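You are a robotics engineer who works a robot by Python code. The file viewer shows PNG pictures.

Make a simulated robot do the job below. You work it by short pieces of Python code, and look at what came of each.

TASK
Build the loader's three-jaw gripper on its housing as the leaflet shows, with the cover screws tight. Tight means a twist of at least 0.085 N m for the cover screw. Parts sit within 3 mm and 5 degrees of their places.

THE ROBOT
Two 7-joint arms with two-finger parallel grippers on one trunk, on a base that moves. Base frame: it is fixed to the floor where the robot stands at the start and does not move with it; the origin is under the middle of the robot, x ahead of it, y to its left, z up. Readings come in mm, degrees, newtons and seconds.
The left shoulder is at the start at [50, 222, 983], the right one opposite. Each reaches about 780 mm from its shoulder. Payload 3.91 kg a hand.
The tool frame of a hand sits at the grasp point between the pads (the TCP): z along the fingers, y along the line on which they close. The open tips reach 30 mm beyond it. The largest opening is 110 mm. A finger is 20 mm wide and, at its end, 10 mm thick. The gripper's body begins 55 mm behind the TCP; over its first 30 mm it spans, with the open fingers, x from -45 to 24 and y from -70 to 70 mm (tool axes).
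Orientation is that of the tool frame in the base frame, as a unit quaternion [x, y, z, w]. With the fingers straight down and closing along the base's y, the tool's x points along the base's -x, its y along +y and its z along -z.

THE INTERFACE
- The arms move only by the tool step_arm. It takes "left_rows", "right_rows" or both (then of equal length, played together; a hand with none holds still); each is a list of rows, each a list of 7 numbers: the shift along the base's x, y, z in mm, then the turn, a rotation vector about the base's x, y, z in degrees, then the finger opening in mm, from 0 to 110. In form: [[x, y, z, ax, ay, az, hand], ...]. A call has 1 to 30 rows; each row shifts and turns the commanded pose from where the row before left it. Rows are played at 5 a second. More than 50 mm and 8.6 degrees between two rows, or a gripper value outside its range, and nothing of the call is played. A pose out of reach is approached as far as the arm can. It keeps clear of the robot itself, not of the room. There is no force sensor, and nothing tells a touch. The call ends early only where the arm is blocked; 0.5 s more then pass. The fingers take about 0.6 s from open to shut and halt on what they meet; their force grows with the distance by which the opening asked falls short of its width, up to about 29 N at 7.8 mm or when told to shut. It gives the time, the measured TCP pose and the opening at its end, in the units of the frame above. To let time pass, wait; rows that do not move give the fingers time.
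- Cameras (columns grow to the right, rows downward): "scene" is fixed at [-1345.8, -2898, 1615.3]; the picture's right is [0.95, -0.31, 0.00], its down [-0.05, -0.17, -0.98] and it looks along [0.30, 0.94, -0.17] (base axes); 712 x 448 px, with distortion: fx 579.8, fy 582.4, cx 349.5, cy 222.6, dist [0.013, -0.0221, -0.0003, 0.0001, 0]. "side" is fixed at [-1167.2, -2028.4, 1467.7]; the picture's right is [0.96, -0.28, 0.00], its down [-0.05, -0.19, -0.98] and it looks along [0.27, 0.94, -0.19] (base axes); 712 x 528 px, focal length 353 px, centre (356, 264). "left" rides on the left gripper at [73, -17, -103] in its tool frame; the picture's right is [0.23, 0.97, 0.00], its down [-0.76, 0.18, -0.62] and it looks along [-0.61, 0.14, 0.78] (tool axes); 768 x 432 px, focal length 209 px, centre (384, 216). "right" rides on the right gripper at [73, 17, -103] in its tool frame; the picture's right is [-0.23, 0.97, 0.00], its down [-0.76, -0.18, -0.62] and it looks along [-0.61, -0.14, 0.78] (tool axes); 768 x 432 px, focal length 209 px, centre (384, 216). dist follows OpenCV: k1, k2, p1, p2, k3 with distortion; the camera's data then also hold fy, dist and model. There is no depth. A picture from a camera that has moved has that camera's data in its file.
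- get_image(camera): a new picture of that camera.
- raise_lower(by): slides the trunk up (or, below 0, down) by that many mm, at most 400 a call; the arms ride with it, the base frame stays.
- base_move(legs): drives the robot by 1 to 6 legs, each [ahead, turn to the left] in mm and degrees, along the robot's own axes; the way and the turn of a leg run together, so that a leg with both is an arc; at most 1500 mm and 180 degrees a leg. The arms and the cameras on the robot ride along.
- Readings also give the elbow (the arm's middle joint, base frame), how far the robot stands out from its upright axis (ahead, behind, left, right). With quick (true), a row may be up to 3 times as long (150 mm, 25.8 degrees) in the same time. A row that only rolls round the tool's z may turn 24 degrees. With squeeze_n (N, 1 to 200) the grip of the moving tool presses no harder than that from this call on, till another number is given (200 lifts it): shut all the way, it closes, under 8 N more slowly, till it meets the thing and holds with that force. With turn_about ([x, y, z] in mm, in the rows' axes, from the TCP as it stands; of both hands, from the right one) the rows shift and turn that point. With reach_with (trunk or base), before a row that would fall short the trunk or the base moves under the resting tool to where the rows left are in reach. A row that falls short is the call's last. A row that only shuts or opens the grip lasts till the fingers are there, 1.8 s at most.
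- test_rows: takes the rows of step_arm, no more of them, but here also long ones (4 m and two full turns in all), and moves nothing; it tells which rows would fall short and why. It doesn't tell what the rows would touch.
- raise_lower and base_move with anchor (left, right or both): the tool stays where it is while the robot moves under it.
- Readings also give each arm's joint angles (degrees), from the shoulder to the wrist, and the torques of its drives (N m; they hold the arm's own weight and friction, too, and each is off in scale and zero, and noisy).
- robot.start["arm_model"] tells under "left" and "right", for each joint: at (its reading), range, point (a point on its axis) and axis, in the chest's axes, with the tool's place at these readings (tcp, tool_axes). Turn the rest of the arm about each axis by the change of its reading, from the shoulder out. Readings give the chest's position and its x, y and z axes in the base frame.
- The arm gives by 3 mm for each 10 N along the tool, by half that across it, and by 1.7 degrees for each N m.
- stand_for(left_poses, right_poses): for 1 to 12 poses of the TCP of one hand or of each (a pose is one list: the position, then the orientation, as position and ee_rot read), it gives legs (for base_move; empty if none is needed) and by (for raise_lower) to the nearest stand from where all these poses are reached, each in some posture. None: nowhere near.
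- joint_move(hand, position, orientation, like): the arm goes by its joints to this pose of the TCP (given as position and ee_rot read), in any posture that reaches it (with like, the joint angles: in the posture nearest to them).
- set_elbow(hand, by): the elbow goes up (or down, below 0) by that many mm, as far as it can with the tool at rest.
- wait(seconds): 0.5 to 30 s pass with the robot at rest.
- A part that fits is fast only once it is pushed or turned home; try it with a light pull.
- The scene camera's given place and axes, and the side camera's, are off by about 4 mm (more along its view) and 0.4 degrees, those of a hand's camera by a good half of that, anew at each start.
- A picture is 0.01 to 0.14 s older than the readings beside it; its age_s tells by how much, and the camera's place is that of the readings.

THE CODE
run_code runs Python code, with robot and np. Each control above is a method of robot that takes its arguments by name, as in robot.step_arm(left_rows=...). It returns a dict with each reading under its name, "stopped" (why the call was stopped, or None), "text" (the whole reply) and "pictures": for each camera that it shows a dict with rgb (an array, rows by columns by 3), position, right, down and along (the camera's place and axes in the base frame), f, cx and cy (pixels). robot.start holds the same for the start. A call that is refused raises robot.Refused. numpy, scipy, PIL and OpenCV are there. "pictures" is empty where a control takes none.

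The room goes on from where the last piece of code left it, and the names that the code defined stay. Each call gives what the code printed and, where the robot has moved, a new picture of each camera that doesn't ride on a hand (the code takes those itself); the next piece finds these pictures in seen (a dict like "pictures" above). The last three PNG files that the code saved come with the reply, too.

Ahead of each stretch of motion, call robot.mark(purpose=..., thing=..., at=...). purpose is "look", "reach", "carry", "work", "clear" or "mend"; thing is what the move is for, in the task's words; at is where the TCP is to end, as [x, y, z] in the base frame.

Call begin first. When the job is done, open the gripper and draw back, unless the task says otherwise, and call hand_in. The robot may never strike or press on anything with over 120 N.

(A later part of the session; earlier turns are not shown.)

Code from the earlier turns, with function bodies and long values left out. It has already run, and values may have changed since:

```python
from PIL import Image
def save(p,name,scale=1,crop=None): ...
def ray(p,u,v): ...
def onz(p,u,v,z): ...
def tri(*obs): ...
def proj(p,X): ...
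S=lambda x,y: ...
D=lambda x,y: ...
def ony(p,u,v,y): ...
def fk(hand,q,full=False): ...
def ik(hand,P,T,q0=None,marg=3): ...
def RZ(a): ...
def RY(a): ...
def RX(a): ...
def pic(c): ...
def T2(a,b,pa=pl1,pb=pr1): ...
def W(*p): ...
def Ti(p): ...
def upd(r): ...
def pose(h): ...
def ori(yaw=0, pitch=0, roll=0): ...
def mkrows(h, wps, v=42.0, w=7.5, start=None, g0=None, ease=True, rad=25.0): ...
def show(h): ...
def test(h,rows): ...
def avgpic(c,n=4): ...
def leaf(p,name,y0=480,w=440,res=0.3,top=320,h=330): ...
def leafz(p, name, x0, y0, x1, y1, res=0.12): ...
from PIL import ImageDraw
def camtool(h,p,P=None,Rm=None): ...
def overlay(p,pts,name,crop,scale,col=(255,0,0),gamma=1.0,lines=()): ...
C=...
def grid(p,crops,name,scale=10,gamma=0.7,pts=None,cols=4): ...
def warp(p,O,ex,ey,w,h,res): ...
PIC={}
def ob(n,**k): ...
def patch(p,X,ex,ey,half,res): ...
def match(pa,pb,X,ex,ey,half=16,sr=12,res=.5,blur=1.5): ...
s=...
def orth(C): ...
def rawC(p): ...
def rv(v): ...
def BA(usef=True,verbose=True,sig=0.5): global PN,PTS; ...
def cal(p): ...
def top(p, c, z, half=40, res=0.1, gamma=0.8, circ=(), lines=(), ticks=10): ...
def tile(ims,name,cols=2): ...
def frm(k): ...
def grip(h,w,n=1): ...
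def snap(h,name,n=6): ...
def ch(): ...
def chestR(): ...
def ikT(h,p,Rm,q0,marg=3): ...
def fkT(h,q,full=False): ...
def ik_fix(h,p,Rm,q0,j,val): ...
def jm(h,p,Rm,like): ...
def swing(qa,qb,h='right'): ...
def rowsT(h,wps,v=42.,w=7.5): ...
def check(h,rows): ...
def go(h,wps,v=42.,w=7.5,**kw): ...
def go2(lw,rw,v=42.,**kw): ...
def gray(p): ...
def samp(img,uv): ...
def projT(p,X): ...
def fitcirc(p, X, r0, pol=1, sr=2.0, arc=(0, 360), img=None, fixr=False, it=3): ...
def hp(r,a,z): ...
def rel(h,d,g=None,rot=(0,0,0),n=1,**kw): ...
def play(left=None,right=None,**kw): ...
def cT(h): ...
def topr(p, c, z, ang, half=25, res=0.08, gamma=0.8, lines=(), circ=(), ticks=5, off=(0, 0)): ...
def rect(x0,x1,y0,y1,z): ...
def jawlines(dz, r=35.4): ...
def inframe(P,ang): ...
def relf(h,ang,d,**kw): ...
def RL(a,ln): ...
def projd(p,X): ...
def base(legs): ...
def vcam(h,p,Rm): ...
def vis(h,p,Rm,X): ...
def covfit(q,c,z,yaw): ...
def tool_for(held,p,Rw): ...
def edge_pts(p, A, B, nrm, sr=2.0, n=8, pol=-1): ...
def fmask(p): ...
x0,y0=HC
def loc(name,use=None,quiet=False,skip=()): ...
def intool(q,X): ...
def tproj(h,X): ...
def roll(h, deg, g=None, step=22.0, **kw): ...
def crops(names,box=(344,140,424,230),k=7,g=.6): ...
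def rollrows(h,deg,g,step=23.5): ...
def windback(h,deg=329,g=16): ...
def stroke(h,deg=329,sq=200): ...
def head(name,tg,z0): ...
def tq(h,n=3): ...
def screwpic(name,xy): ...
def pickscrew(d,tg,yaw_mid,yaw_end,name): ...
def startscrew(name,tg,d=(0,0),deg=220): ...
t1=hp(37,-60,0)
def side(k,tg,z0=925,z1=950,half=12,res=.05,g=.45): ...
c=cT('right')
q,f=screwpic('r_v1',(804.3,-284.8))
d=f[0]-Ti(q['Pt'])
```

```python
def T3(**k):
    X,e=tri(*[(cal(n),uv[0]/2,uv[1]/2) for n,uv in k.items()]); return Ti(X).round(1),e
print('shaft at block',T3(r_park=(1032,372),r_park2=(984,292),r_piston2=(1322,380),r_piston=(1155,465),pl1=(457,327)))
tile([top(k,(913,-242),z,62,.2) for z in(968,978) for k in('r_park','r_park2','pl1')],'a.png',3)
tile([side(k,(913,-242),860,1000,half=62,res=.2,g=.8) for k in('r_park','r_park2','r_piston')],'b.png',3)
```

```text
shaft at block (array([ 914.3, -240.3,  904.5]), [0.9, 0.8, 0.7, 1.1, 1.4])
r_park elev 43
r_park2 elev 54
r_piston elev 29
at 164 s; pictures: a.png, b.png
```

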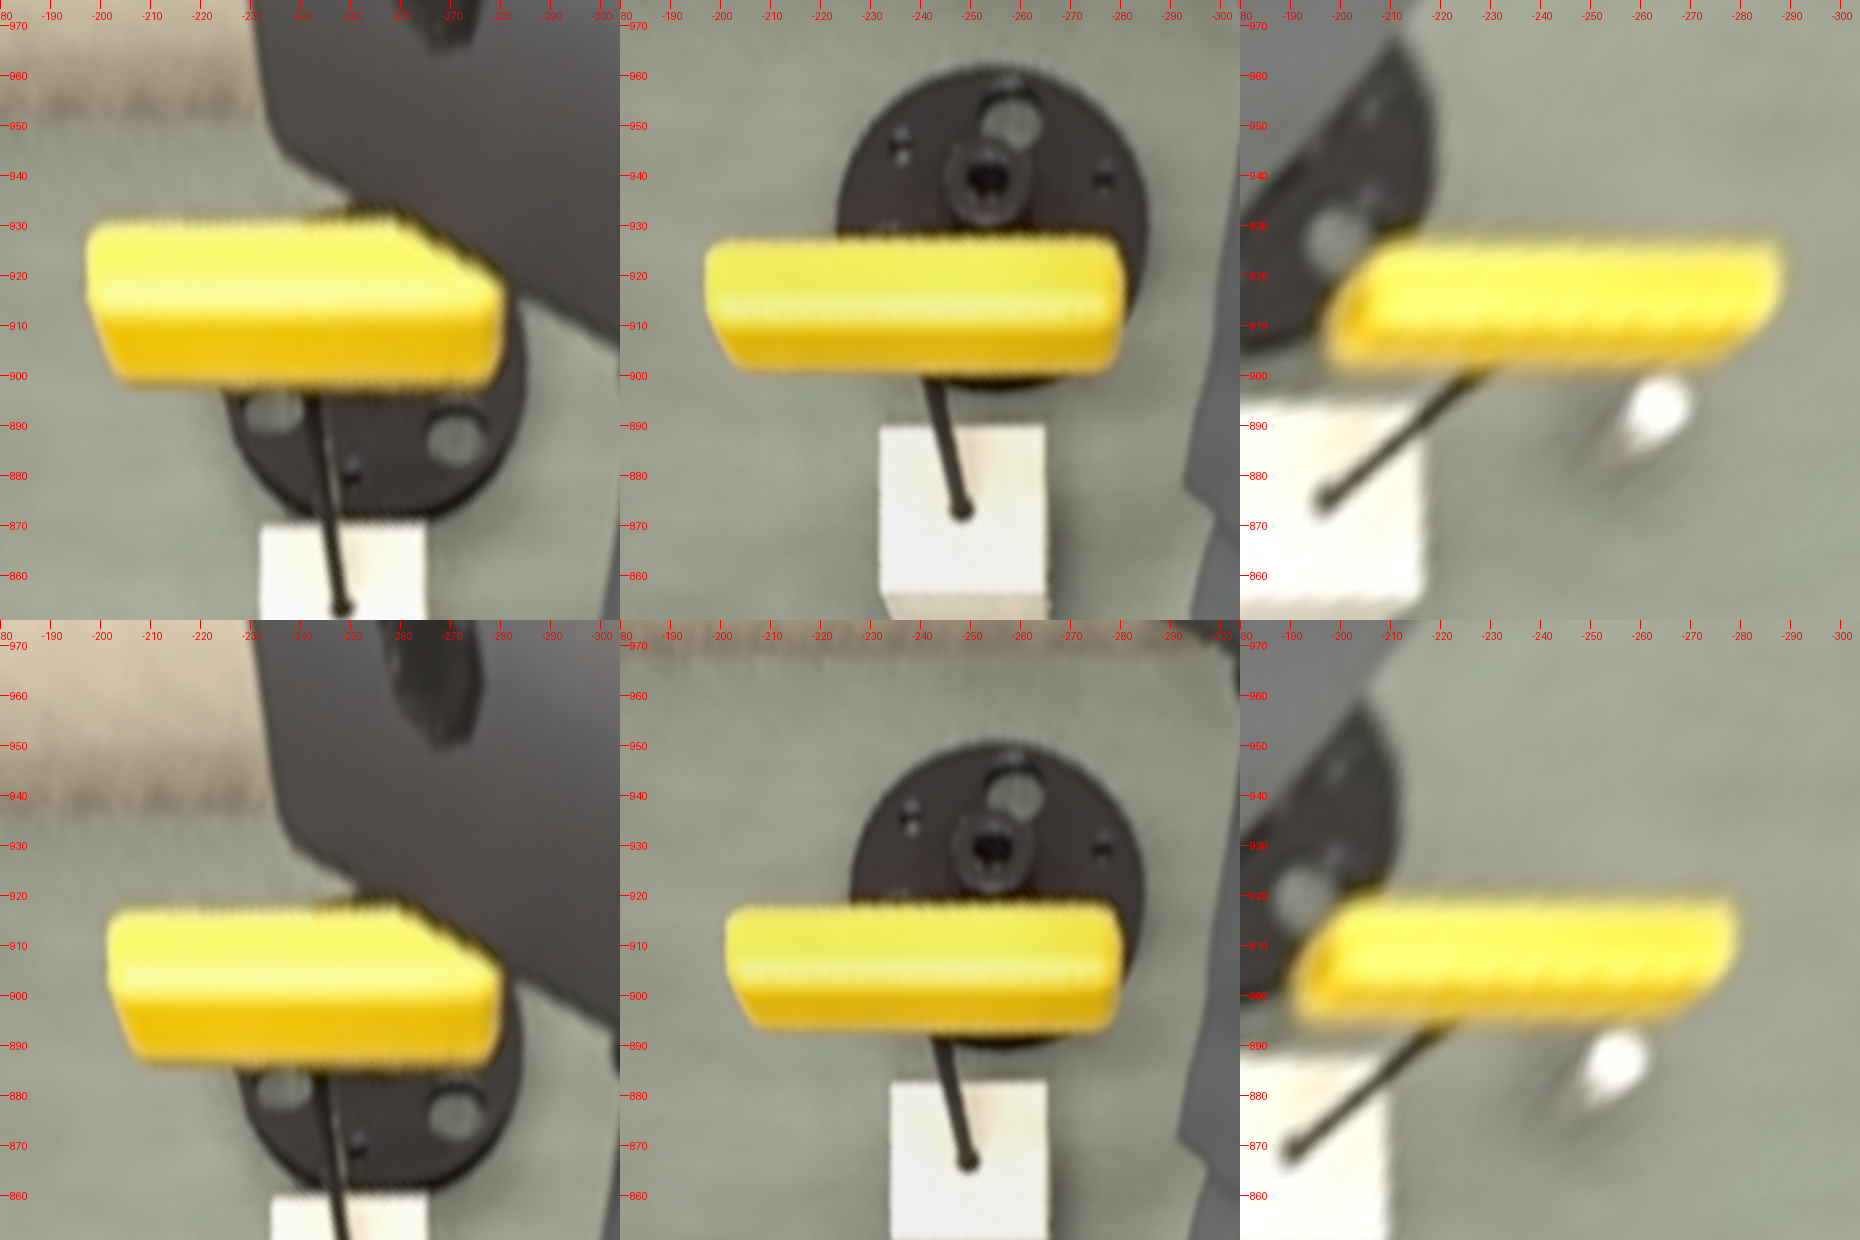

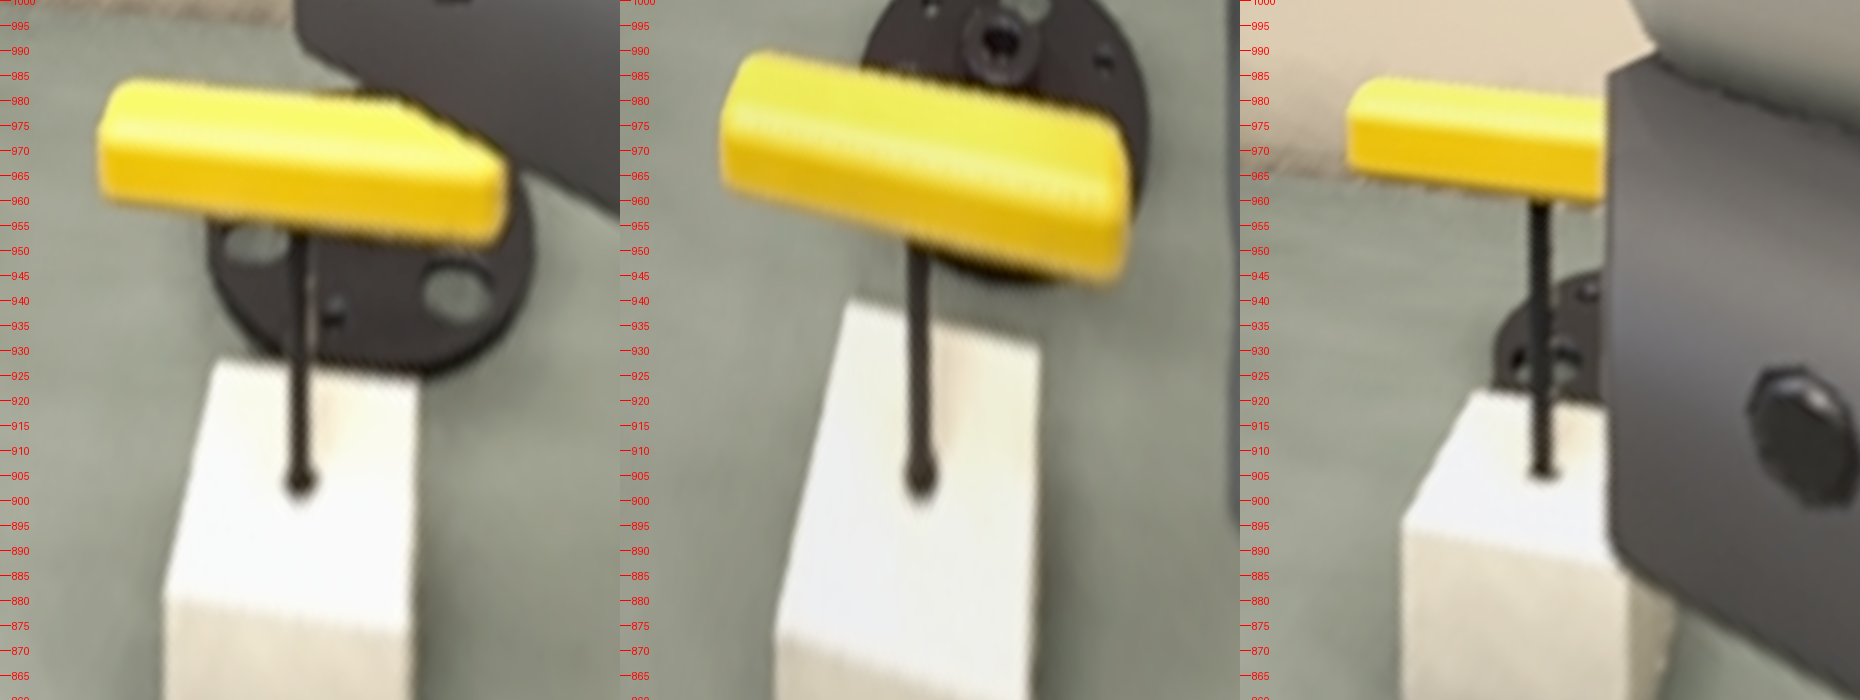

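```python
import inspect
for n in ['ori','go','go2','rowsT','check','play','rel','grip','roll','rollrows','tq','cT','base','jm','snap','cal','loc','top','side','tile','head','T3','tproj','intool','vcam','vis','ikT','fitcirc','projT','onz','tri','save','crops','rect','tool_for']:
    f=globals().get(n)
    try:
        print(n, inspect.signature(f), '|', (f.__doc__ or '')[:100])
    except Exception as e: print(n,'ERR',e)
print(list(PIC.keys()))
print(cT('right'),cT('left'))
```

```text
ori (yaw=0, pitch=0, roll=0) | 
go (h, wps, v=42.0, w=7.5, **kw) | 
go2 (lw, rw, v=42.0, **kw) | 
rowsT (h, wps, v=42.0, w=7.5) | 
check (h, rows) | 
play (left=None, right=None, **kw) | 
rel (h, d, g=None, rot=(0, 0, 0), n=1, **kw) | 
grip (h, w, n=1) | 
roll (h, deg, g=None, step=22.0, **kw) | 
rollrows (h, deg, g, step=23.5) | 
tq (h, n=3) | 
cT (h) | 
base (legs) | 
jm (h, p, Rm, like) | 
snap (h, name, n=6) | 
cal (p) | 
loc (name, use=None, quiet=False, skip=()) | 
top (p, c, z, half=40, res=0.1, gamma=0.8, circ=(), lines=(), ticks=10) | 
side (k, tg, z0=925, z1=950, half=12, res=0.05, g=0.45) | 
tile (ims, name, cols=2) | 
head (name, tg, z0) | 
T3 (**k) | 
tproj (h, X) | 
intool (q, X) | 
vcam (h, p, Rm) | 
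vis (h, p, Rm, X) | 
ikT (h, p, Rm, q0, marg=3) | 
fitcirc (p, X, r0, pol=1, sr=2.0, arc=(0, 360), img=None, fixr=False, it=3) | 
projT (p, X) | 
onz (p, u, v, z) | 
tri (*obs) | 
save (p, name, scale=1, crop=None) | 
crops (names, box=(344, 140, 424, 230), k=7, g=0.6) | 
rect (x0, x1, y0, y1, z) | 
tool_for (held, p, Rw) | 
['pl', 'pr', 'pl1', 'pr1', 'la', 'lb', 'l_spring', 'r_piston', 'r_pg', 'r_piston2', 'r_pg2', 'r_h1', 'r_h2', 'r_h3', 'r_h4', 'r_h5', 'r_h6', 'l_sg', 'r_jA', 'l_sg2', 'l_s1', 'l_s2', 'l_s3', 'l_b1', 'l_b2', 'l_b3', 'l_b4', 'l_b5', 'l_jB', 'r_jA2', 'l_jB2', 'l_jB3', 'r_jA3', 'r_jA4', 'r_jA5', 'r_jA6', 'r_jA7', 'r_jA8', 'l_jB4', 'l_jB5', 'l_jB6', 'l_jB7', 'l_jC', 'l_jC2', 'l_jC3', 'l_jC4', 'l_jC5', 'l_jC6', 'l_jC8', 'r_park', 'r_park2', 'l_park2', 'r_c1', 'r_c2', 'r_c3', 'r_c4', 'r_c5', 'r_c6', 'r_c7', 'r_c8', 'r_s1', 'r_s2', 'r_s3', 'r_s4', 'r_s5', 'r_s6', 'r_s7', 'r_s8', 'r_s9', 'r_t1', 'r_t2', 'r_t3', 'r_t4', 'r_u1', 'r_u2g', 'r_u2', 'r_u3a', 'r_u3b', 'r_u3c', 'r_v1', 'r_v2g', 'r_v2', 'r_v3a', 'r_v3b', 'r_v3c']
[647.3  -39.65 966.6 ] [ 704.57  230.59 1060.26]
at 164 s; pictures: none, as the robot has not moved
```

```python
robot.mark(purpose="clear",thing="cover screw",at=list(W(647.3,-39.65,1000)))
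play(right=[[0,0,-3.,0,0,0,0.],[0,0,0,0,0,0,18.]])
robot.mark(purpose="reach",thing="hex key",at=list(W(914.3,-240.3,1030)))
go('right',[(np.array([647.3,-39.65,1003.]),None,18.),(np.array([700,-85,1040.]),ori(-190),30.),(np.array([880,-225,1040.]),ori(-105),45.)])
snap('right','r_k1'); save(PIC['r_k1'],'a.png',2)
```

```text
right T [646.7 -40.8 963.8] yaw,pitch,roll [145.   -0.   -0.3] w 17.4 q [ 98.  28. -88. 134. -82.  89. 141.] t 164.5
   meas-cmd [-0.6 -1.2  0.2] rot [ 0.2 -0.2  0. ]
right T [ 880.  -226.5 1038.9] yaw,pitch,roll [-105.1   -0.2   -0. ] w 44.7 q [ 97.  45. -79.  86. -86. 106. -33.] t 168.5
   meas-cmd [-0.  -1.5 -1.1] rot [ 0.2 -0.  -0.1]
r_k1 cam-tcp [ 879.85 -225.8  1040.37] ypr [-105.1    -0.09    0.11] minus cmd [-0.1 -0.8  0.4]
at 169 s; pictures: scene, side, a.png
```

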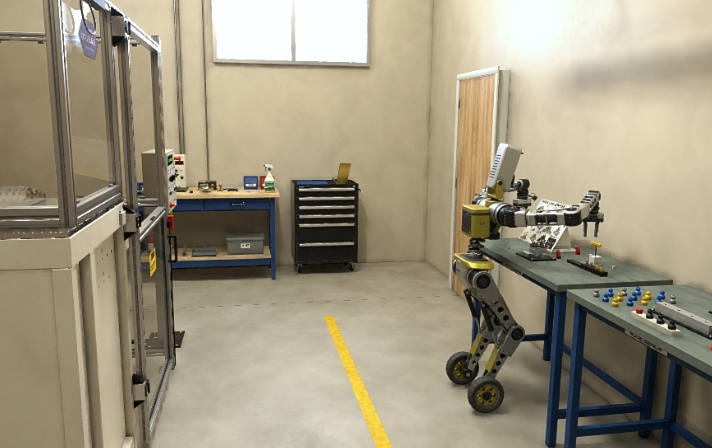

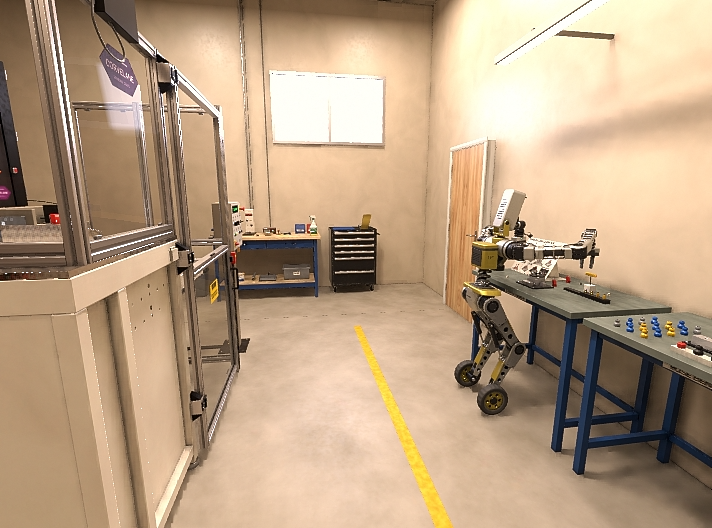

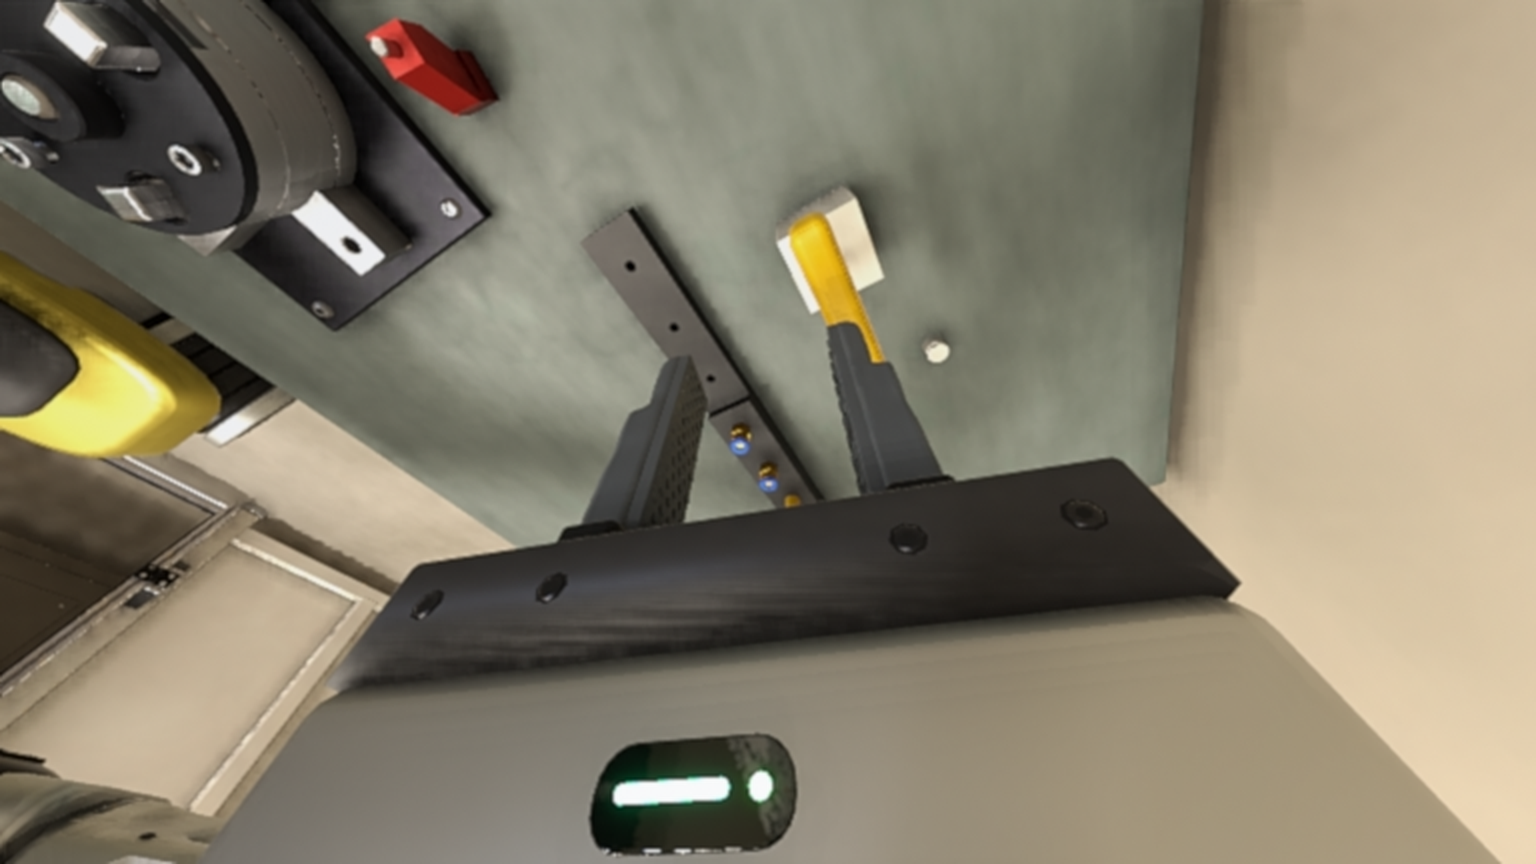

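```python
from PIL import Image, ImageDraw
ims=[]
for k in PIC:
    try:
        p=cal(k)
    except Exception as e:
        continue
    X=np.array([914.3,-240.3,940.])
    uv=np.array(projT(p,X)).ravel()
    d=np.linalg.norm(W(*X)-np.array(p['position']))
    rgb=PIC[k]['rgb']
    if 0<uv[0]<768 and 0<uv[1]<432 and d<420:
        uv2=np.array(projT(p,np.array([914.3,-240.3,968.]))).ravel()
        if 0<uv2[0]<768 and 0<uv2[1]<432:
            px=rgb[int(uv2[1]),int(uv2[0])]
            print(k,np.round(uv),round(d),px)
```

```text
r_piston [600. 252.] 355 [235 185  11]
r_piston2 [705. 213.] 323 [226 177  10]
r_h1 [386. 310.] 398 [68 65 55]
r_h2 [374. 321.] 414 [90 84 70]
r_h3 [374. 325.] 411 [92 87 71]
r_h4 [373. 351.] 396 [ 5 10  5]
r_h5 [373. 354.] 394 [ 6 14  6]
r_h6 [373. 356.] 394 [ 6 16  6]
r_jA [539. 297.] 296 [131 126 113]
l_s1 [137. 258.] 376 [226 177   5]
l_s2 [101. 286.] 362 [235 187   6]
l_s3 [101. 286.] 362 [240 190   8]
l_b3 [126. 263.] 372 [238 187   6]
l_b4 [ 97. 287.] 360 [232 183   6]
l_b5 [ 97. 287.] 360 [237 187   8]
r_jA2 [578. 363.] 276 [144 140 128]
r_jA3 [578. 363.] 276 [148 143 131]
r_jA6 [493. 355.] 417 [133 128 117]
r_jA7 [493. 356.] 417 [140 134 122]
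r_jA8 [492. 356.] 418 [137 131 119]
r_park [531. 202.] 310 [252 249 123]
r_park2 [505. 159.] 262 [240 239 126]
r_c1 [433. 268.] 231 [31 27 22]
r_s1 [501. 295.] 194 [126 121 107]
r_s2 [517. 323.] 184 [130 125 111]
r_s3 [520. 329.] 183 [133 127 113]
r_s4 [506. 297.] 192 [128 123 109]
r_s8 [598. 298.] 333 [165 154 133]
r_u2 [244. 326.] 397 [112 106  88]
r_u3a [237. 337.] 392 [120 112  94]
r_v3a [280. 351.] 417 [122 112  92]
r_k1 [422. 142.] 211 [219 168  23]
at 169 s; pictures: none, as the robot has not moved
```

```python
def cropat(k,X,half=55,s=5,g=0.9):
    p=cal(k); uv=np.array(projT(p,np.array(X,float))).ravel()
    im=Image.fromarray(PIC[k]['rgb'].astype(np.uint8))
    u,v=int(uv[0]),int(uv[1])
    c=im.crop((u-half,v-half,u+half,v+half)).resize((2*half*s,2*half*s),Image.BICUBIC)
    a=(np.array(c)/255.)**g*255
    c=Image.fromarray(a.astype(np.uint8)); ImageDraw.Draw(c).text((3,3),f"{k} o=({u-half},{v-half}) s={s}",fill=(255,0,255))
    return c
ims=[cropat(k,[914.3,-240.3,940]) for k in ['r_piston','r_piston2','r_park','r_park2','l_s1','r_k1']]
print(type(ims[0]))
try:
    tile(ims,'a.png',3)
except Exception as e:
    print(e); tile([np.array(i) for i in ims],'a.png',3)
```

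```text
<class 'PIL.Image.Image'>
at 169 s; pictures: a.png
```

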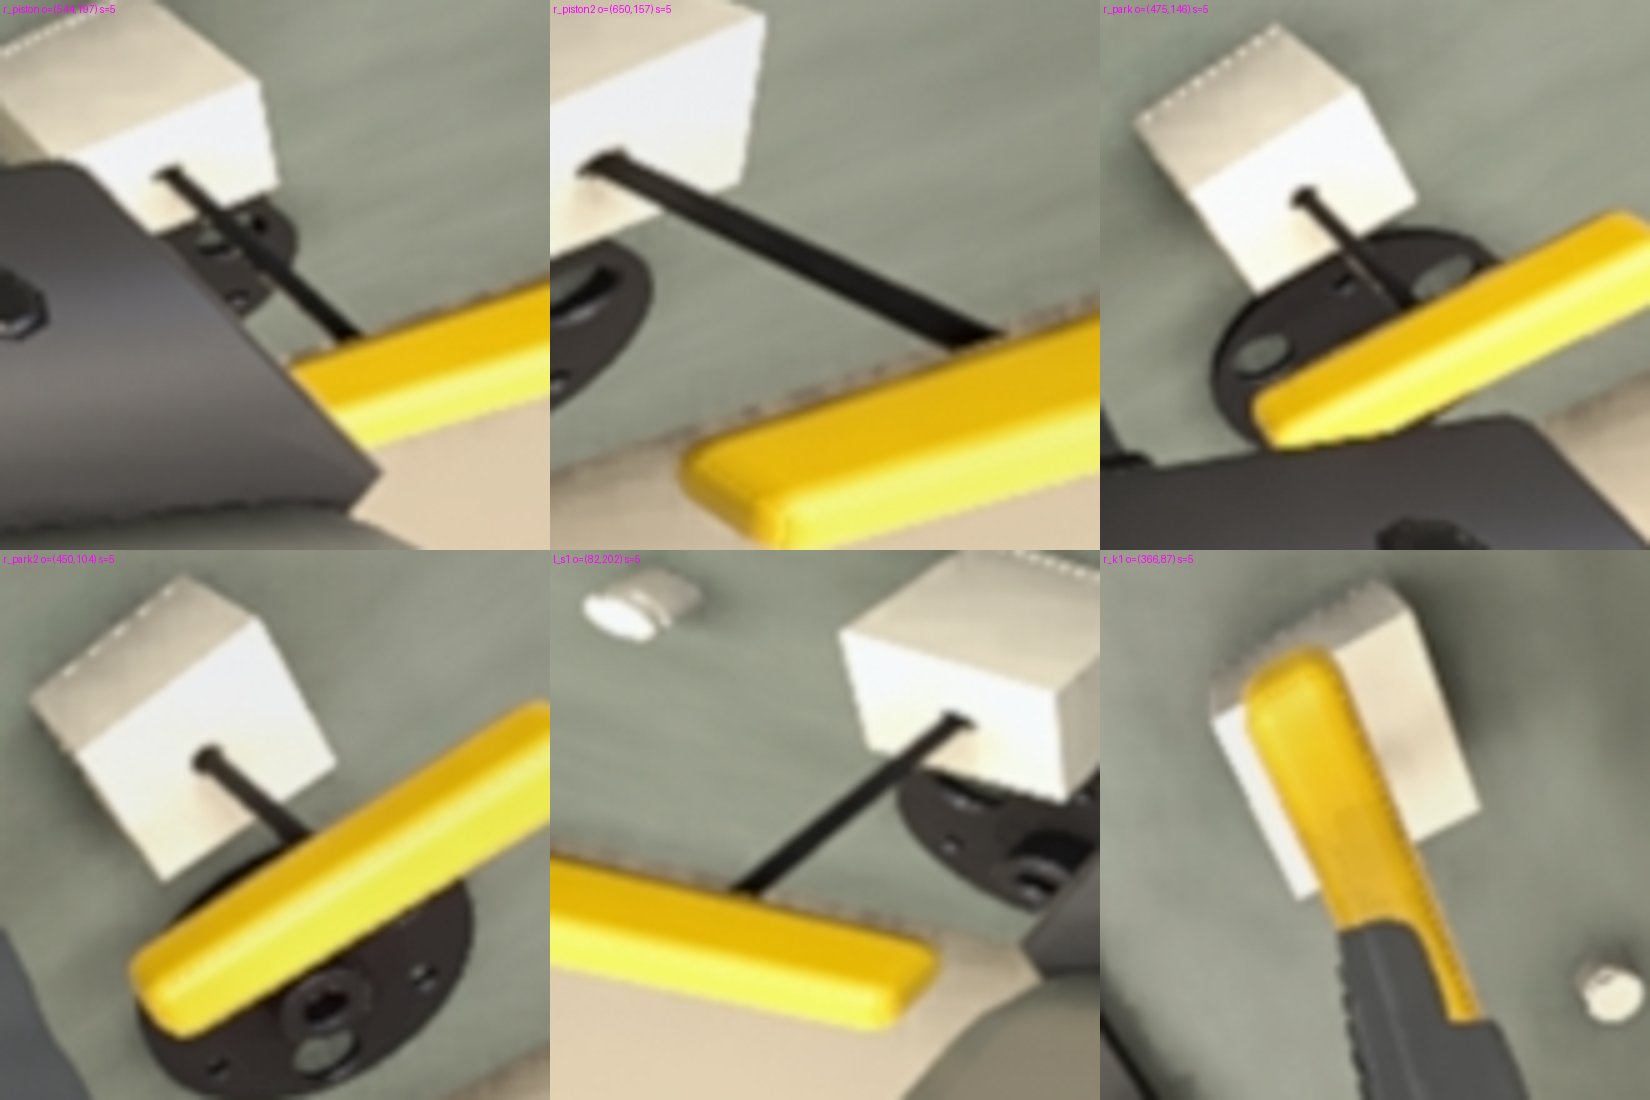

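```python
import cv2
from scipy.optimize import least_squares
from scipy.spatial.transform import Rotation as Rot
from scipy.ndimage import map_coordinates
def camT(p):
    o=Ti(np.array(p['position']))
    M=np.array([Ti(np.array(p[k])) for k in ('right','down','along')])
    return o,M
def raysT(p,uv):
    o,M=camT(p)
    uv=np.atleast_2d(uv)
    d=np.c_[(uv[:,0]-p['cx'])/p['f'],(uv[:,1]-p['cy'])/p['f'],np.ones(len(uv))]@M
    return o,d/np.linalg.norm(d,axis=1)[:,None]
p=cal('r_k1'); X=np.array([914.3,-240.3,940.]); uv=np.array(projT(p,X)).ravel(); o,d=raysT(p,uv); print(uv,np.cross(X-o,d[0]))
def ycont(k,X,rad=120,up=4):
    rgb=PIC[k]['rgb'].astype(np.float32)
    y=(rgb[...,0]+rgb[...,1])/2-rgb[...,2]
    Y=cv2.resize(y,None,fx=up,fy=up,interpolation=cv2.INTER_CUBIC)
    m=(Y>80).astype(np.uint8)
    n,lab=cv2.connectedComponents(m)
    uv=np.array(projT(cal(k),X)).ravel()
    l=lab[int(uv[1]*up),int(uv[0]*up)]
    cs,_=cv2.findContours((lab==l).astype(np.uint8),cv2.RETR_EXTERNAL,cv2.CHAIN_APPROX_NONE)
    c=max(cs,key=len)[:,0,:].astype(float)
    c=(c+0.5)/up-0.5
    return c[::6]
def raybox(o,d,c,R,h):
    # signed-ish distance between ray and box (>=0), sampled
    ol=(o-c)@R; dl=d@R
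    t0=-(dl@ol)
    ts=t0[:,None]+np.linspace(-60,60,481)[None]
    P=ol[None,None]+ts[...,None]*dl[:,None]
    q=np.abs(P)-h
    sd=np.linalg.norm(np.maximum(q,0),axis=2)+np.minimum(q.max(axis=2),0)
    return sd.min(axis=1)
ks=['r_piston2','r_park','r_park2','l_s1','r_k1']
C={k:ycont(k,np.array([914.3,-225,968.])) for k in ks}
def res(x,ks=ks):
    R=Rot.from_euler('z',x[3],degrees=True).as_matrix(); out=[]
    for k in ks:
        o,d=raysT(cal(k),C[k]); out.append(raybox(o,d,x[:3],R,x[4:7]-3)-3)
    return np.concatenate(out)
x0=np.array([914.3,-240.3,968,0,7,40,7.])
s=least_squares(res,x0,loss='cauchy',f_scale=0.5,diff_step=None,x_scale=1,max_nfev=40)
print(np.round(s.x,2))
for k in ks:
    r=res(s.x,[k]); print(k,len(r),np.round(np.percentile(r,[10,30,50,70,90]),2))
```

```text
[421.71 142.03] [ 0.  0. -0.]
Traceback (most recent call last):
  File "code95", line 37, in <module>
    C={k:ycont(k,np.array([914.3,-225,968.])) for k in ks}
         ~~~~~^^^^^^^^^^^^^^^^^^^^^^^^^^^^^^^
  File "code95", line 22, in ycont
    l=lab[int(uv[1]*up),int(uv[0]*up)]
      ~~~^^^^^^^^^^^^^^^^^^^^^^^^^^^^^
IndexError: index 3130 is out of bounds for axis 1 with size 3072
at 169 s; pictures: none, as the robot has not moved
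```

```python
C={}
for k in ks:
    X=np.array([914.3,-260,968.]) if k=='r_piston2' else np.array([914.3,-225,968.])
    uv=np.array(projT(cal(k),X)).ravel(); print(k,uv)
    try: C[k]=ycont(k,X)
    except Exception as e: print(e)
C={k:c[(c[:,0]>2)&(c[:,0]<765)] for k,c in C.items()}
ks=list(C)
def res(x,kk=None):
    R=Rot.from_euler('z',x[3],degrees=True).as_matrix(); out=[]
    for k in (kk or ks):
        o,d=raysT(cal(k),C[k]); out.append(raybox(o,d,x[:3],R,x[4:7]-3)-3)
    return np.concatenate(out)
x0=np.array([914.3,-240.3,968,0.1,7,40,7.])
s=least_squares(res,x0,loss='cauchy',f_scale=0.5,max_nfev=40)
print(np.round(s.x,2))
for k in ks:
    r=res(s.x,[k]); print(k,len(r),np.round(np.percentile(r,[10,30,50,70,90]),2))
```

```text
r_piston2 [713.92 247.57]
r_park [559.86 208.58]
r_park2 [535.55 161.07]
l_s1 [130.2  282.67]
r_k1 [419.63 137.19]
[ 909.81 -240.08  971.01   -0.13    7.54   39.16    7.96]
r_piston2 122 [-0.34 -0.25 -0.05  0.05  0.21]
r_park 121 [-0.99 -0.6  -0.03  0.88  1.05]
r_park2 137 [-0.18 -0.03  0.09  0.31  0.46]
l_s1 154 [-0.74 -0.47 -0.14  0.35  0.46]
r_k1 116 [-3.95 -0.25 -0.04  0.06  0.2 ]
at 169 s; pictures: none, as the robot has not moved
```

```python
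def linepts(k,A,B,n=25,hw=6.):
    # centre of a dark line between image points A and B
    g=PIC[k]['rgb'].astype(float).mean(2)
    A=np.array(A,float);B=np.array(B,float); t=(B-A)/np.linalg.norm(B-A); nn=np.array([-t[1],t[0]])
    out=[];ws=[]
    for f in np.linspace(0,1,n):
        c=A+(B-A)*f; ss=np.linspace(-hw,hw,121)
        v=map_coordinates(g,[c[1]+ss*nn[1],c[0]+ss*nn[0]],order=1)
        i=np.argmin(cv2.blur(v[None],(15,1))[0]); lo=v[i]
        l,r=v[:8].mean(),v[-8:].mean()
        if min(l,r)-lo<40: continue
        a=i
        while a>0 and v[a]<(l+lo)/2: a-=1
        b=i
        while b<120 and v[b]<(r+lo)/2: b+=1
        out.append(c+nn*(ss[a]+ss[b])/2); ws.append(ss[b]-ss[a])
    return np.array(out),np.array(ws)
obs={'r_piston':((545+185/5,197+190/5),(545+335/5,197+325/5),6),'r_piston2':((650+(635-550)/5,157+180/5),(650+(940-550)/5,157+320/5),8),
'r_park2':((450+220/5,104+(772-550)/5),(450+270/5,104+(815-550)/5),6),'l_s1':((82+(935-550)/5,202+(740-550)/5),(82+(765-550)/5,202+(875-550)/5),6)}
L={k:linepts(k,np.array(a)-0.5,np.array(b)-0.5,hw=h) for k,(a,b,h) in obs.items()}
def lres(x):
    A=np.array([x[0],x[1],904.5]);B=np.array([x[2],x[3],971.]);u=(B-A)/np.linalg.norm(B-A);out=[]
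    for k in L:
        o,d=raysT(cal(k),L[k][0]); n=np.cross(d,u); n/=np.linalg.norm(n,axis=1)[:,None]
        out.append(n@(A-o))
    return np.concatenate(out)
s2=least_squares(lres,[914,-240,910,-240.]);print(np.round(s2.x,2),np.round(s2.fun[::5],2))
for k in L: print(k,len(L[k][0]),L[k][1].mean(),np.round(camT(cal(k))[0]))
ims=[top(cal(k),(912,-240),904.5,half=35,res=0.14) for k in ['r_piston','r_piston2','r_park','r_park2','l_s1','r_k1']]
tile(ims,'a.png',3)
```

```text
[ 912.63 -240.03  911.2  -240.14] [-0.47 -0.13 -0.11  0.13 -0.11 -0.05 -0.09  0.01  0.04 -0.    0.1   0.16  0.49 -0.22 -0.05  0.    0.  ]
r_piston 13 4.423076923076923 [ 612. -323. 1105.]
r_piston2 25 7.04 [ 663. -388. 1078.]
r_park2 25 4.72 [ 759. -272. 1149.]
l_s1 19 4.605263157894737 [ 617.  -75. 1099.]
at 169 s; pictures: a.png
```

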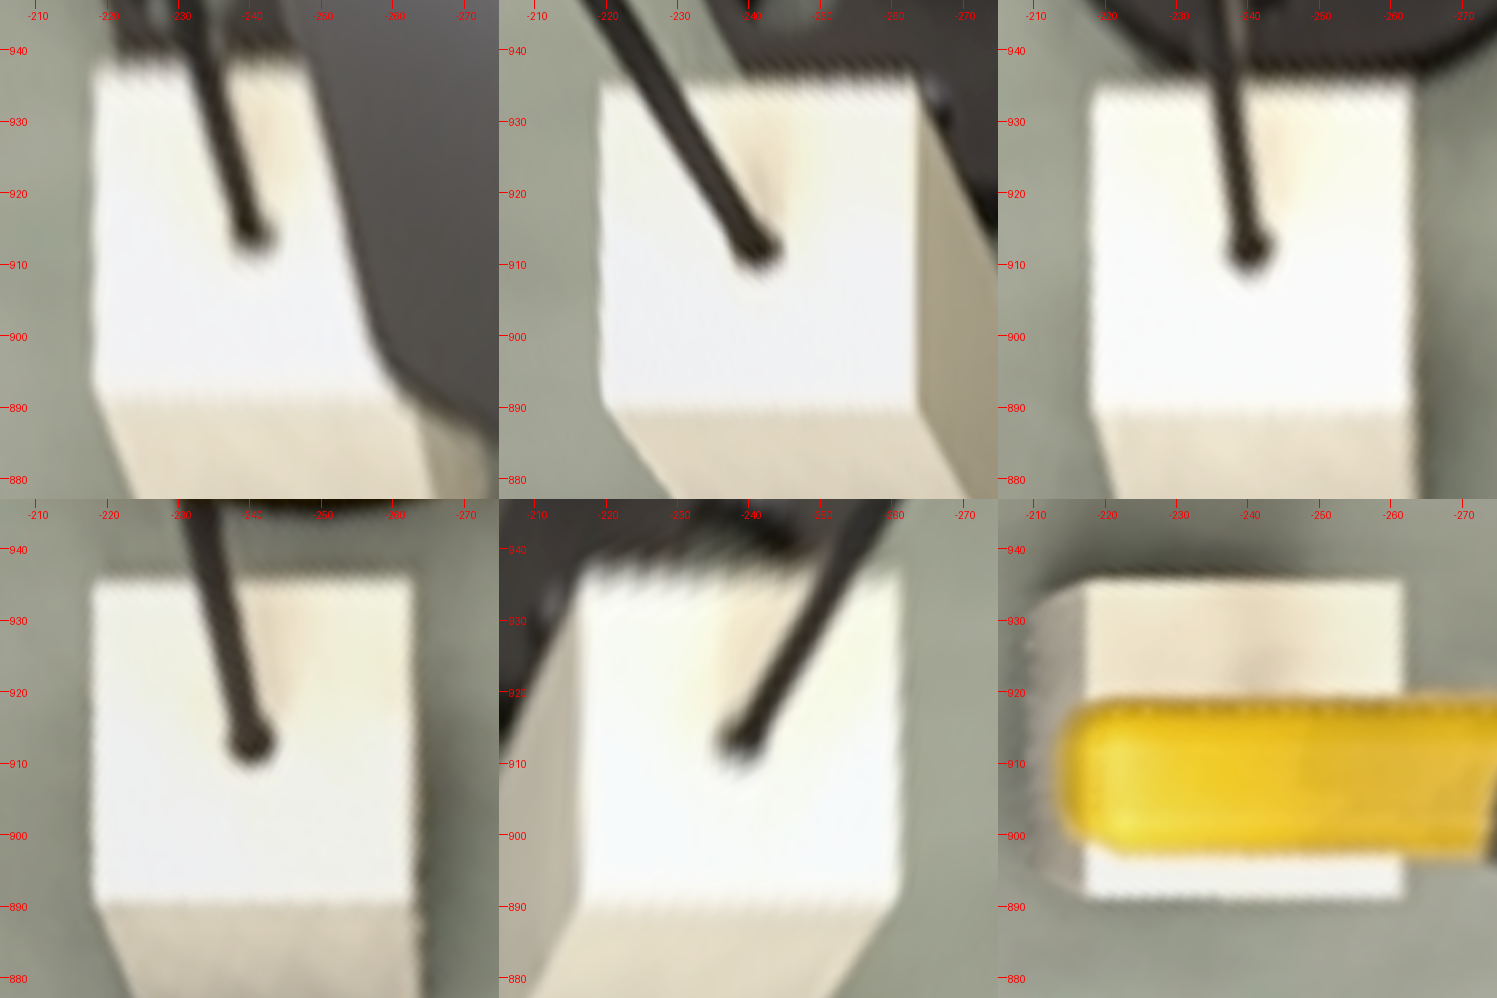

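```python
robot.mark(purpose="reach",thing="hex key",at=list(W(913.2,-239.7,962)))
go('right',[(np.array([913.2,-239.5,1016.]),ori(-90),38.),(np.array([913.2,-239.5,962.]),None,38.)])
snap('right','r_k2'); save(PIC['r_k2'],'a.png',2)
ims=[top(cal('r_k2'),(912,-235),904.5,half=40,res=0.12),top(cal('r_k2'),(912,-235),975,half=45,res=0.135)]
tile(ims,'b.png',2)
```

```text
right T [ 913.2 -242.7  962.1] yaw,pitch,roll [-90.   -0.1  -0.1] w 37.8 q [ 89.  43. -82.  79. -92.  97. -55.] t 169.9
   meas-cmd [-0.  -3.2  0.1] rot [ 0.1  0.1 -0. ]
r_k2 cam-tcp [ 912.42 -240.23  962.41] ypr [-90.13  -0.13  -0.18] minus cmd [-0.8 -0.7  0.4]
at 170 s; pictures: scene, side, a.png, b.png
```

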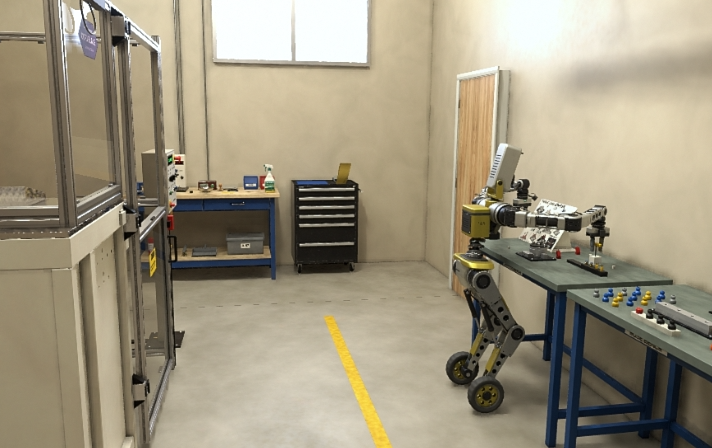

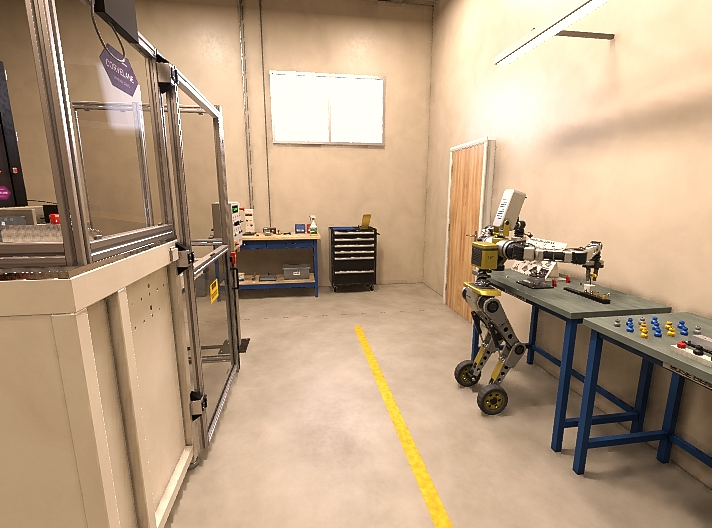

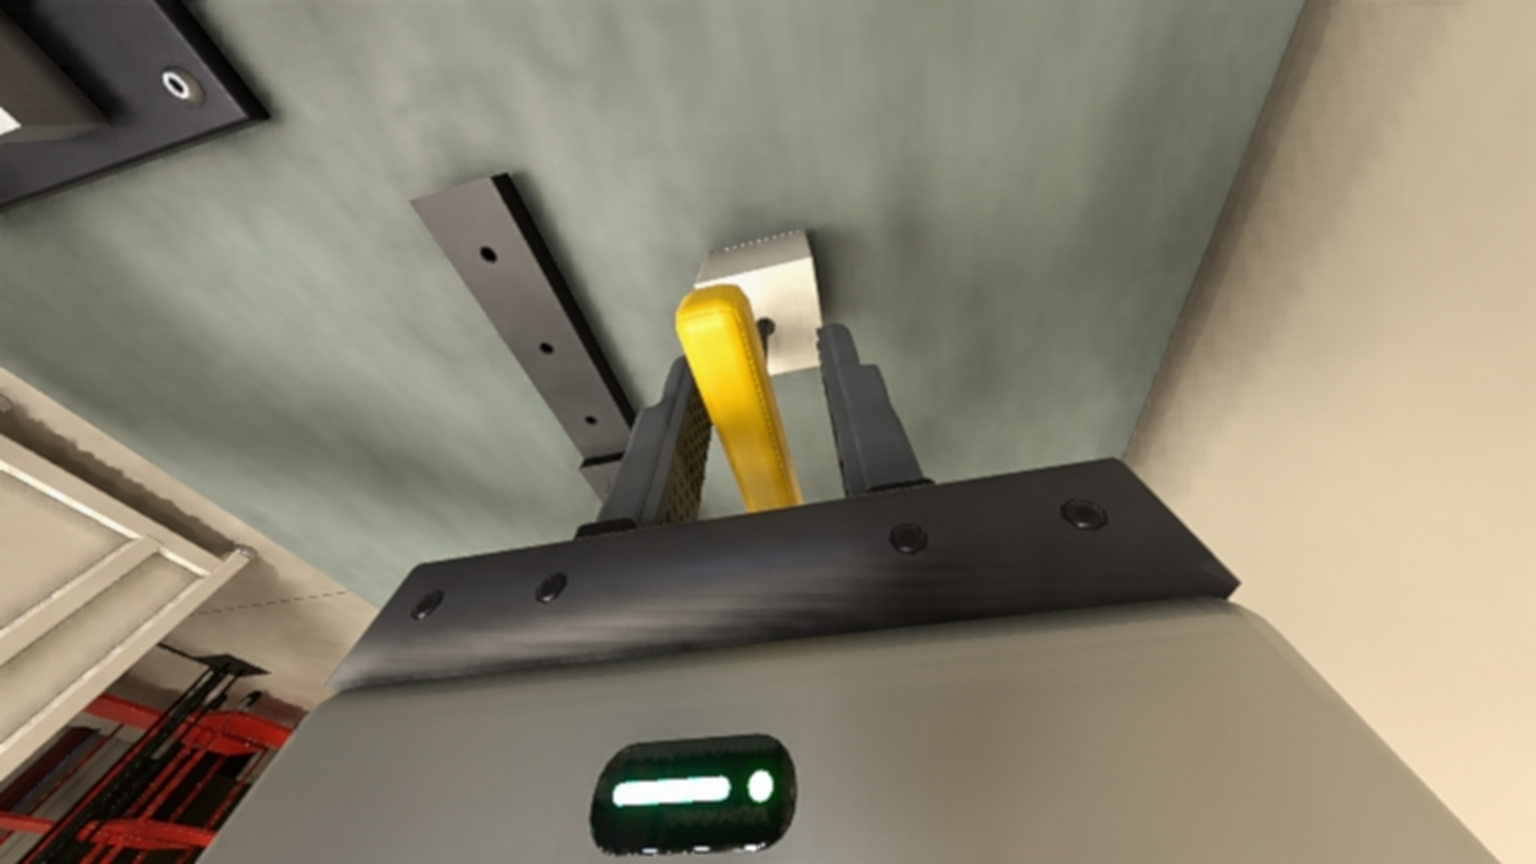

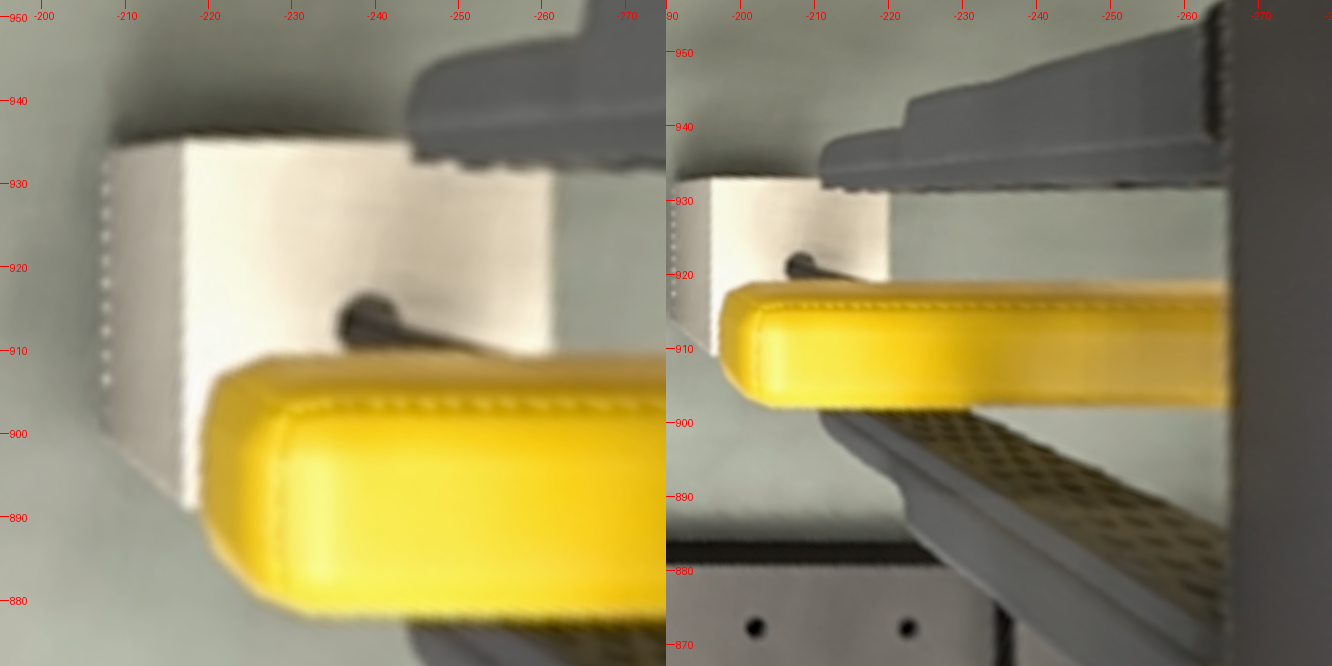

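```python
C['r_k2']=ycont('r_k2',np.array([910,-210,975.]))
c=C['r_k2']; C['r_k2']=c[c[:,1]<245]
ks=['r_piston2','r_park2','l_s1','r_k1','r_k2']
s=least_squares(res,s.x,loss='cauchy',f_scale=0.5,max_nfev=40); print(np.round(s.x,2))
for k in ks:
    r=res(s.x,[k]); print(k,len(r),np.round(np.percentile(r,[10,30,50,70,90]),2))
f=lambda y:res(np.r_[y[0],y[1],s.x[2],y[2],s.x[4:]],['r_k2'])
print(least_squares(f,[910,-240,0.1],loss='cauchy',f_scale=0.5).x)
print(fitcirc(cal('r_k2'),np.array([913.3,-239.2,904.5]),3.5,pol=1,sr=1.2,arc=(-30,150)))
```

```text
[ 909.78 -239.85  971.2     0.04    7.36   39.28    8.09]
r_piston2 122 [-0.58 -0.5   0.09  0.19  0.33]
r_park2 137 [-0.38 -0.    0.18  0.32  0.52]
l_s1 154 [-0.57 -0.37 -0.22  0.11  0.24]
r_k1 116 [-3.8  -0.22  0.09  0.22  0.37]
r_k2 150 [-0.91 -0.49 -0.16  0.14  0.4 ]
[ 909.2  -239.46   -0.97]
(array([ 912.91, -239.32,  904.5 ]), np.float64(3.8417085767521733), 1.0, 90.1500201514894)
at 170 s; pictures: none, as the robot has not moved
```

```python
go('right',[(np.array([913.7,-238.8,962.]),None,34.)])
play(right=[[0,0,0,0,0,0,0.]],squeeze_n=12)
play(right=[[0,0,0,0,0,0,0.]],squeeze_n=200)
snap('right','r_k3')
KEYHOME=cT('right').copy()
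robot.mark(purpose="carry",thing="hex key",at=list(W(913.7,-238.8,1030)))
go('right',[(np.array([913.7,-238.8,1022.]),None,0.)],v=20)
snap('right','r_k4')
tile([cropat('r_k3',[913,-239.3,920],60,6),cropat('r_k4',[913,-239.3,940],60,6)],'a.png',2)
print(tq('right'))
```

```text
right T [ 913.1 -240.6  961.9] yaw,pitch,roll [-90.   -0.1  -0.1] w 33.8 q [ 89.  43. -82.  79. -92.  97. -54.] t 170.5
   meas-cmd [-0.6 -1.8 -0.1] rot [ 0.1  0.1 -0. ]
right T [ 913.1 -240.6  961.9] yaw,pitch,roll [-90.   -0.1  -0.1] w 15.5 q [ 89.  43. -82.  79. -92.  97. -54.] t 171.9
   meas-cmd [-0.6 -1.8 -0.1] rot [ 0.1  0.1 -0. ]
right T [ 913.1 -240.6  961.9] yaw,pitch,roll [-90.   -0.1  -0.1] w 15.1 q [ 89.  43. -82.  79. -92.  97. -54.] t 172.2
   meas-cmd [-0.6 -1.8 -0.1] rot [ 0.1  0.1 -0. ]
r_k3 cam-tcp [ 913.59 -239.23  961.43] ypr [-90.1   -0.1   -0.14] minus cmd [-0.1 -0.4 -0.6]
right T [ 913.6 -239.4 1020.8] yaw,pitch,roll [-90.2  -0.1  -0.1] w 15.0 q [ 95.  42. -80.  76. -89. 104. -55.] t 173.4
   meas-cmd [-0.1 -0.6 -1.2] rot [ 0.1  0.1 -0.2]
r_k4 cam-tcp [ 913.27 -239.86 1021.84] ypr [-90.06  -0.11  -0.22] minus cmd [-0.4 -1.1 -0.2]
torques [13.25 -0.23  6.24  0.14  0.01 -0.01 -0.02] j7 [-0.01 -0.02 -0.02]
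[[13.07 -0.32  6.34  0.31  0.   -0.04 -0.01]
 [13.29 -0.17  6.17  0.07  0.02  0.   -0.02]
 [13.39 -0.19  6.21  0.05  0.02  0.   -0.02]]
at 175 s; pictures: scene, side, a.png
```

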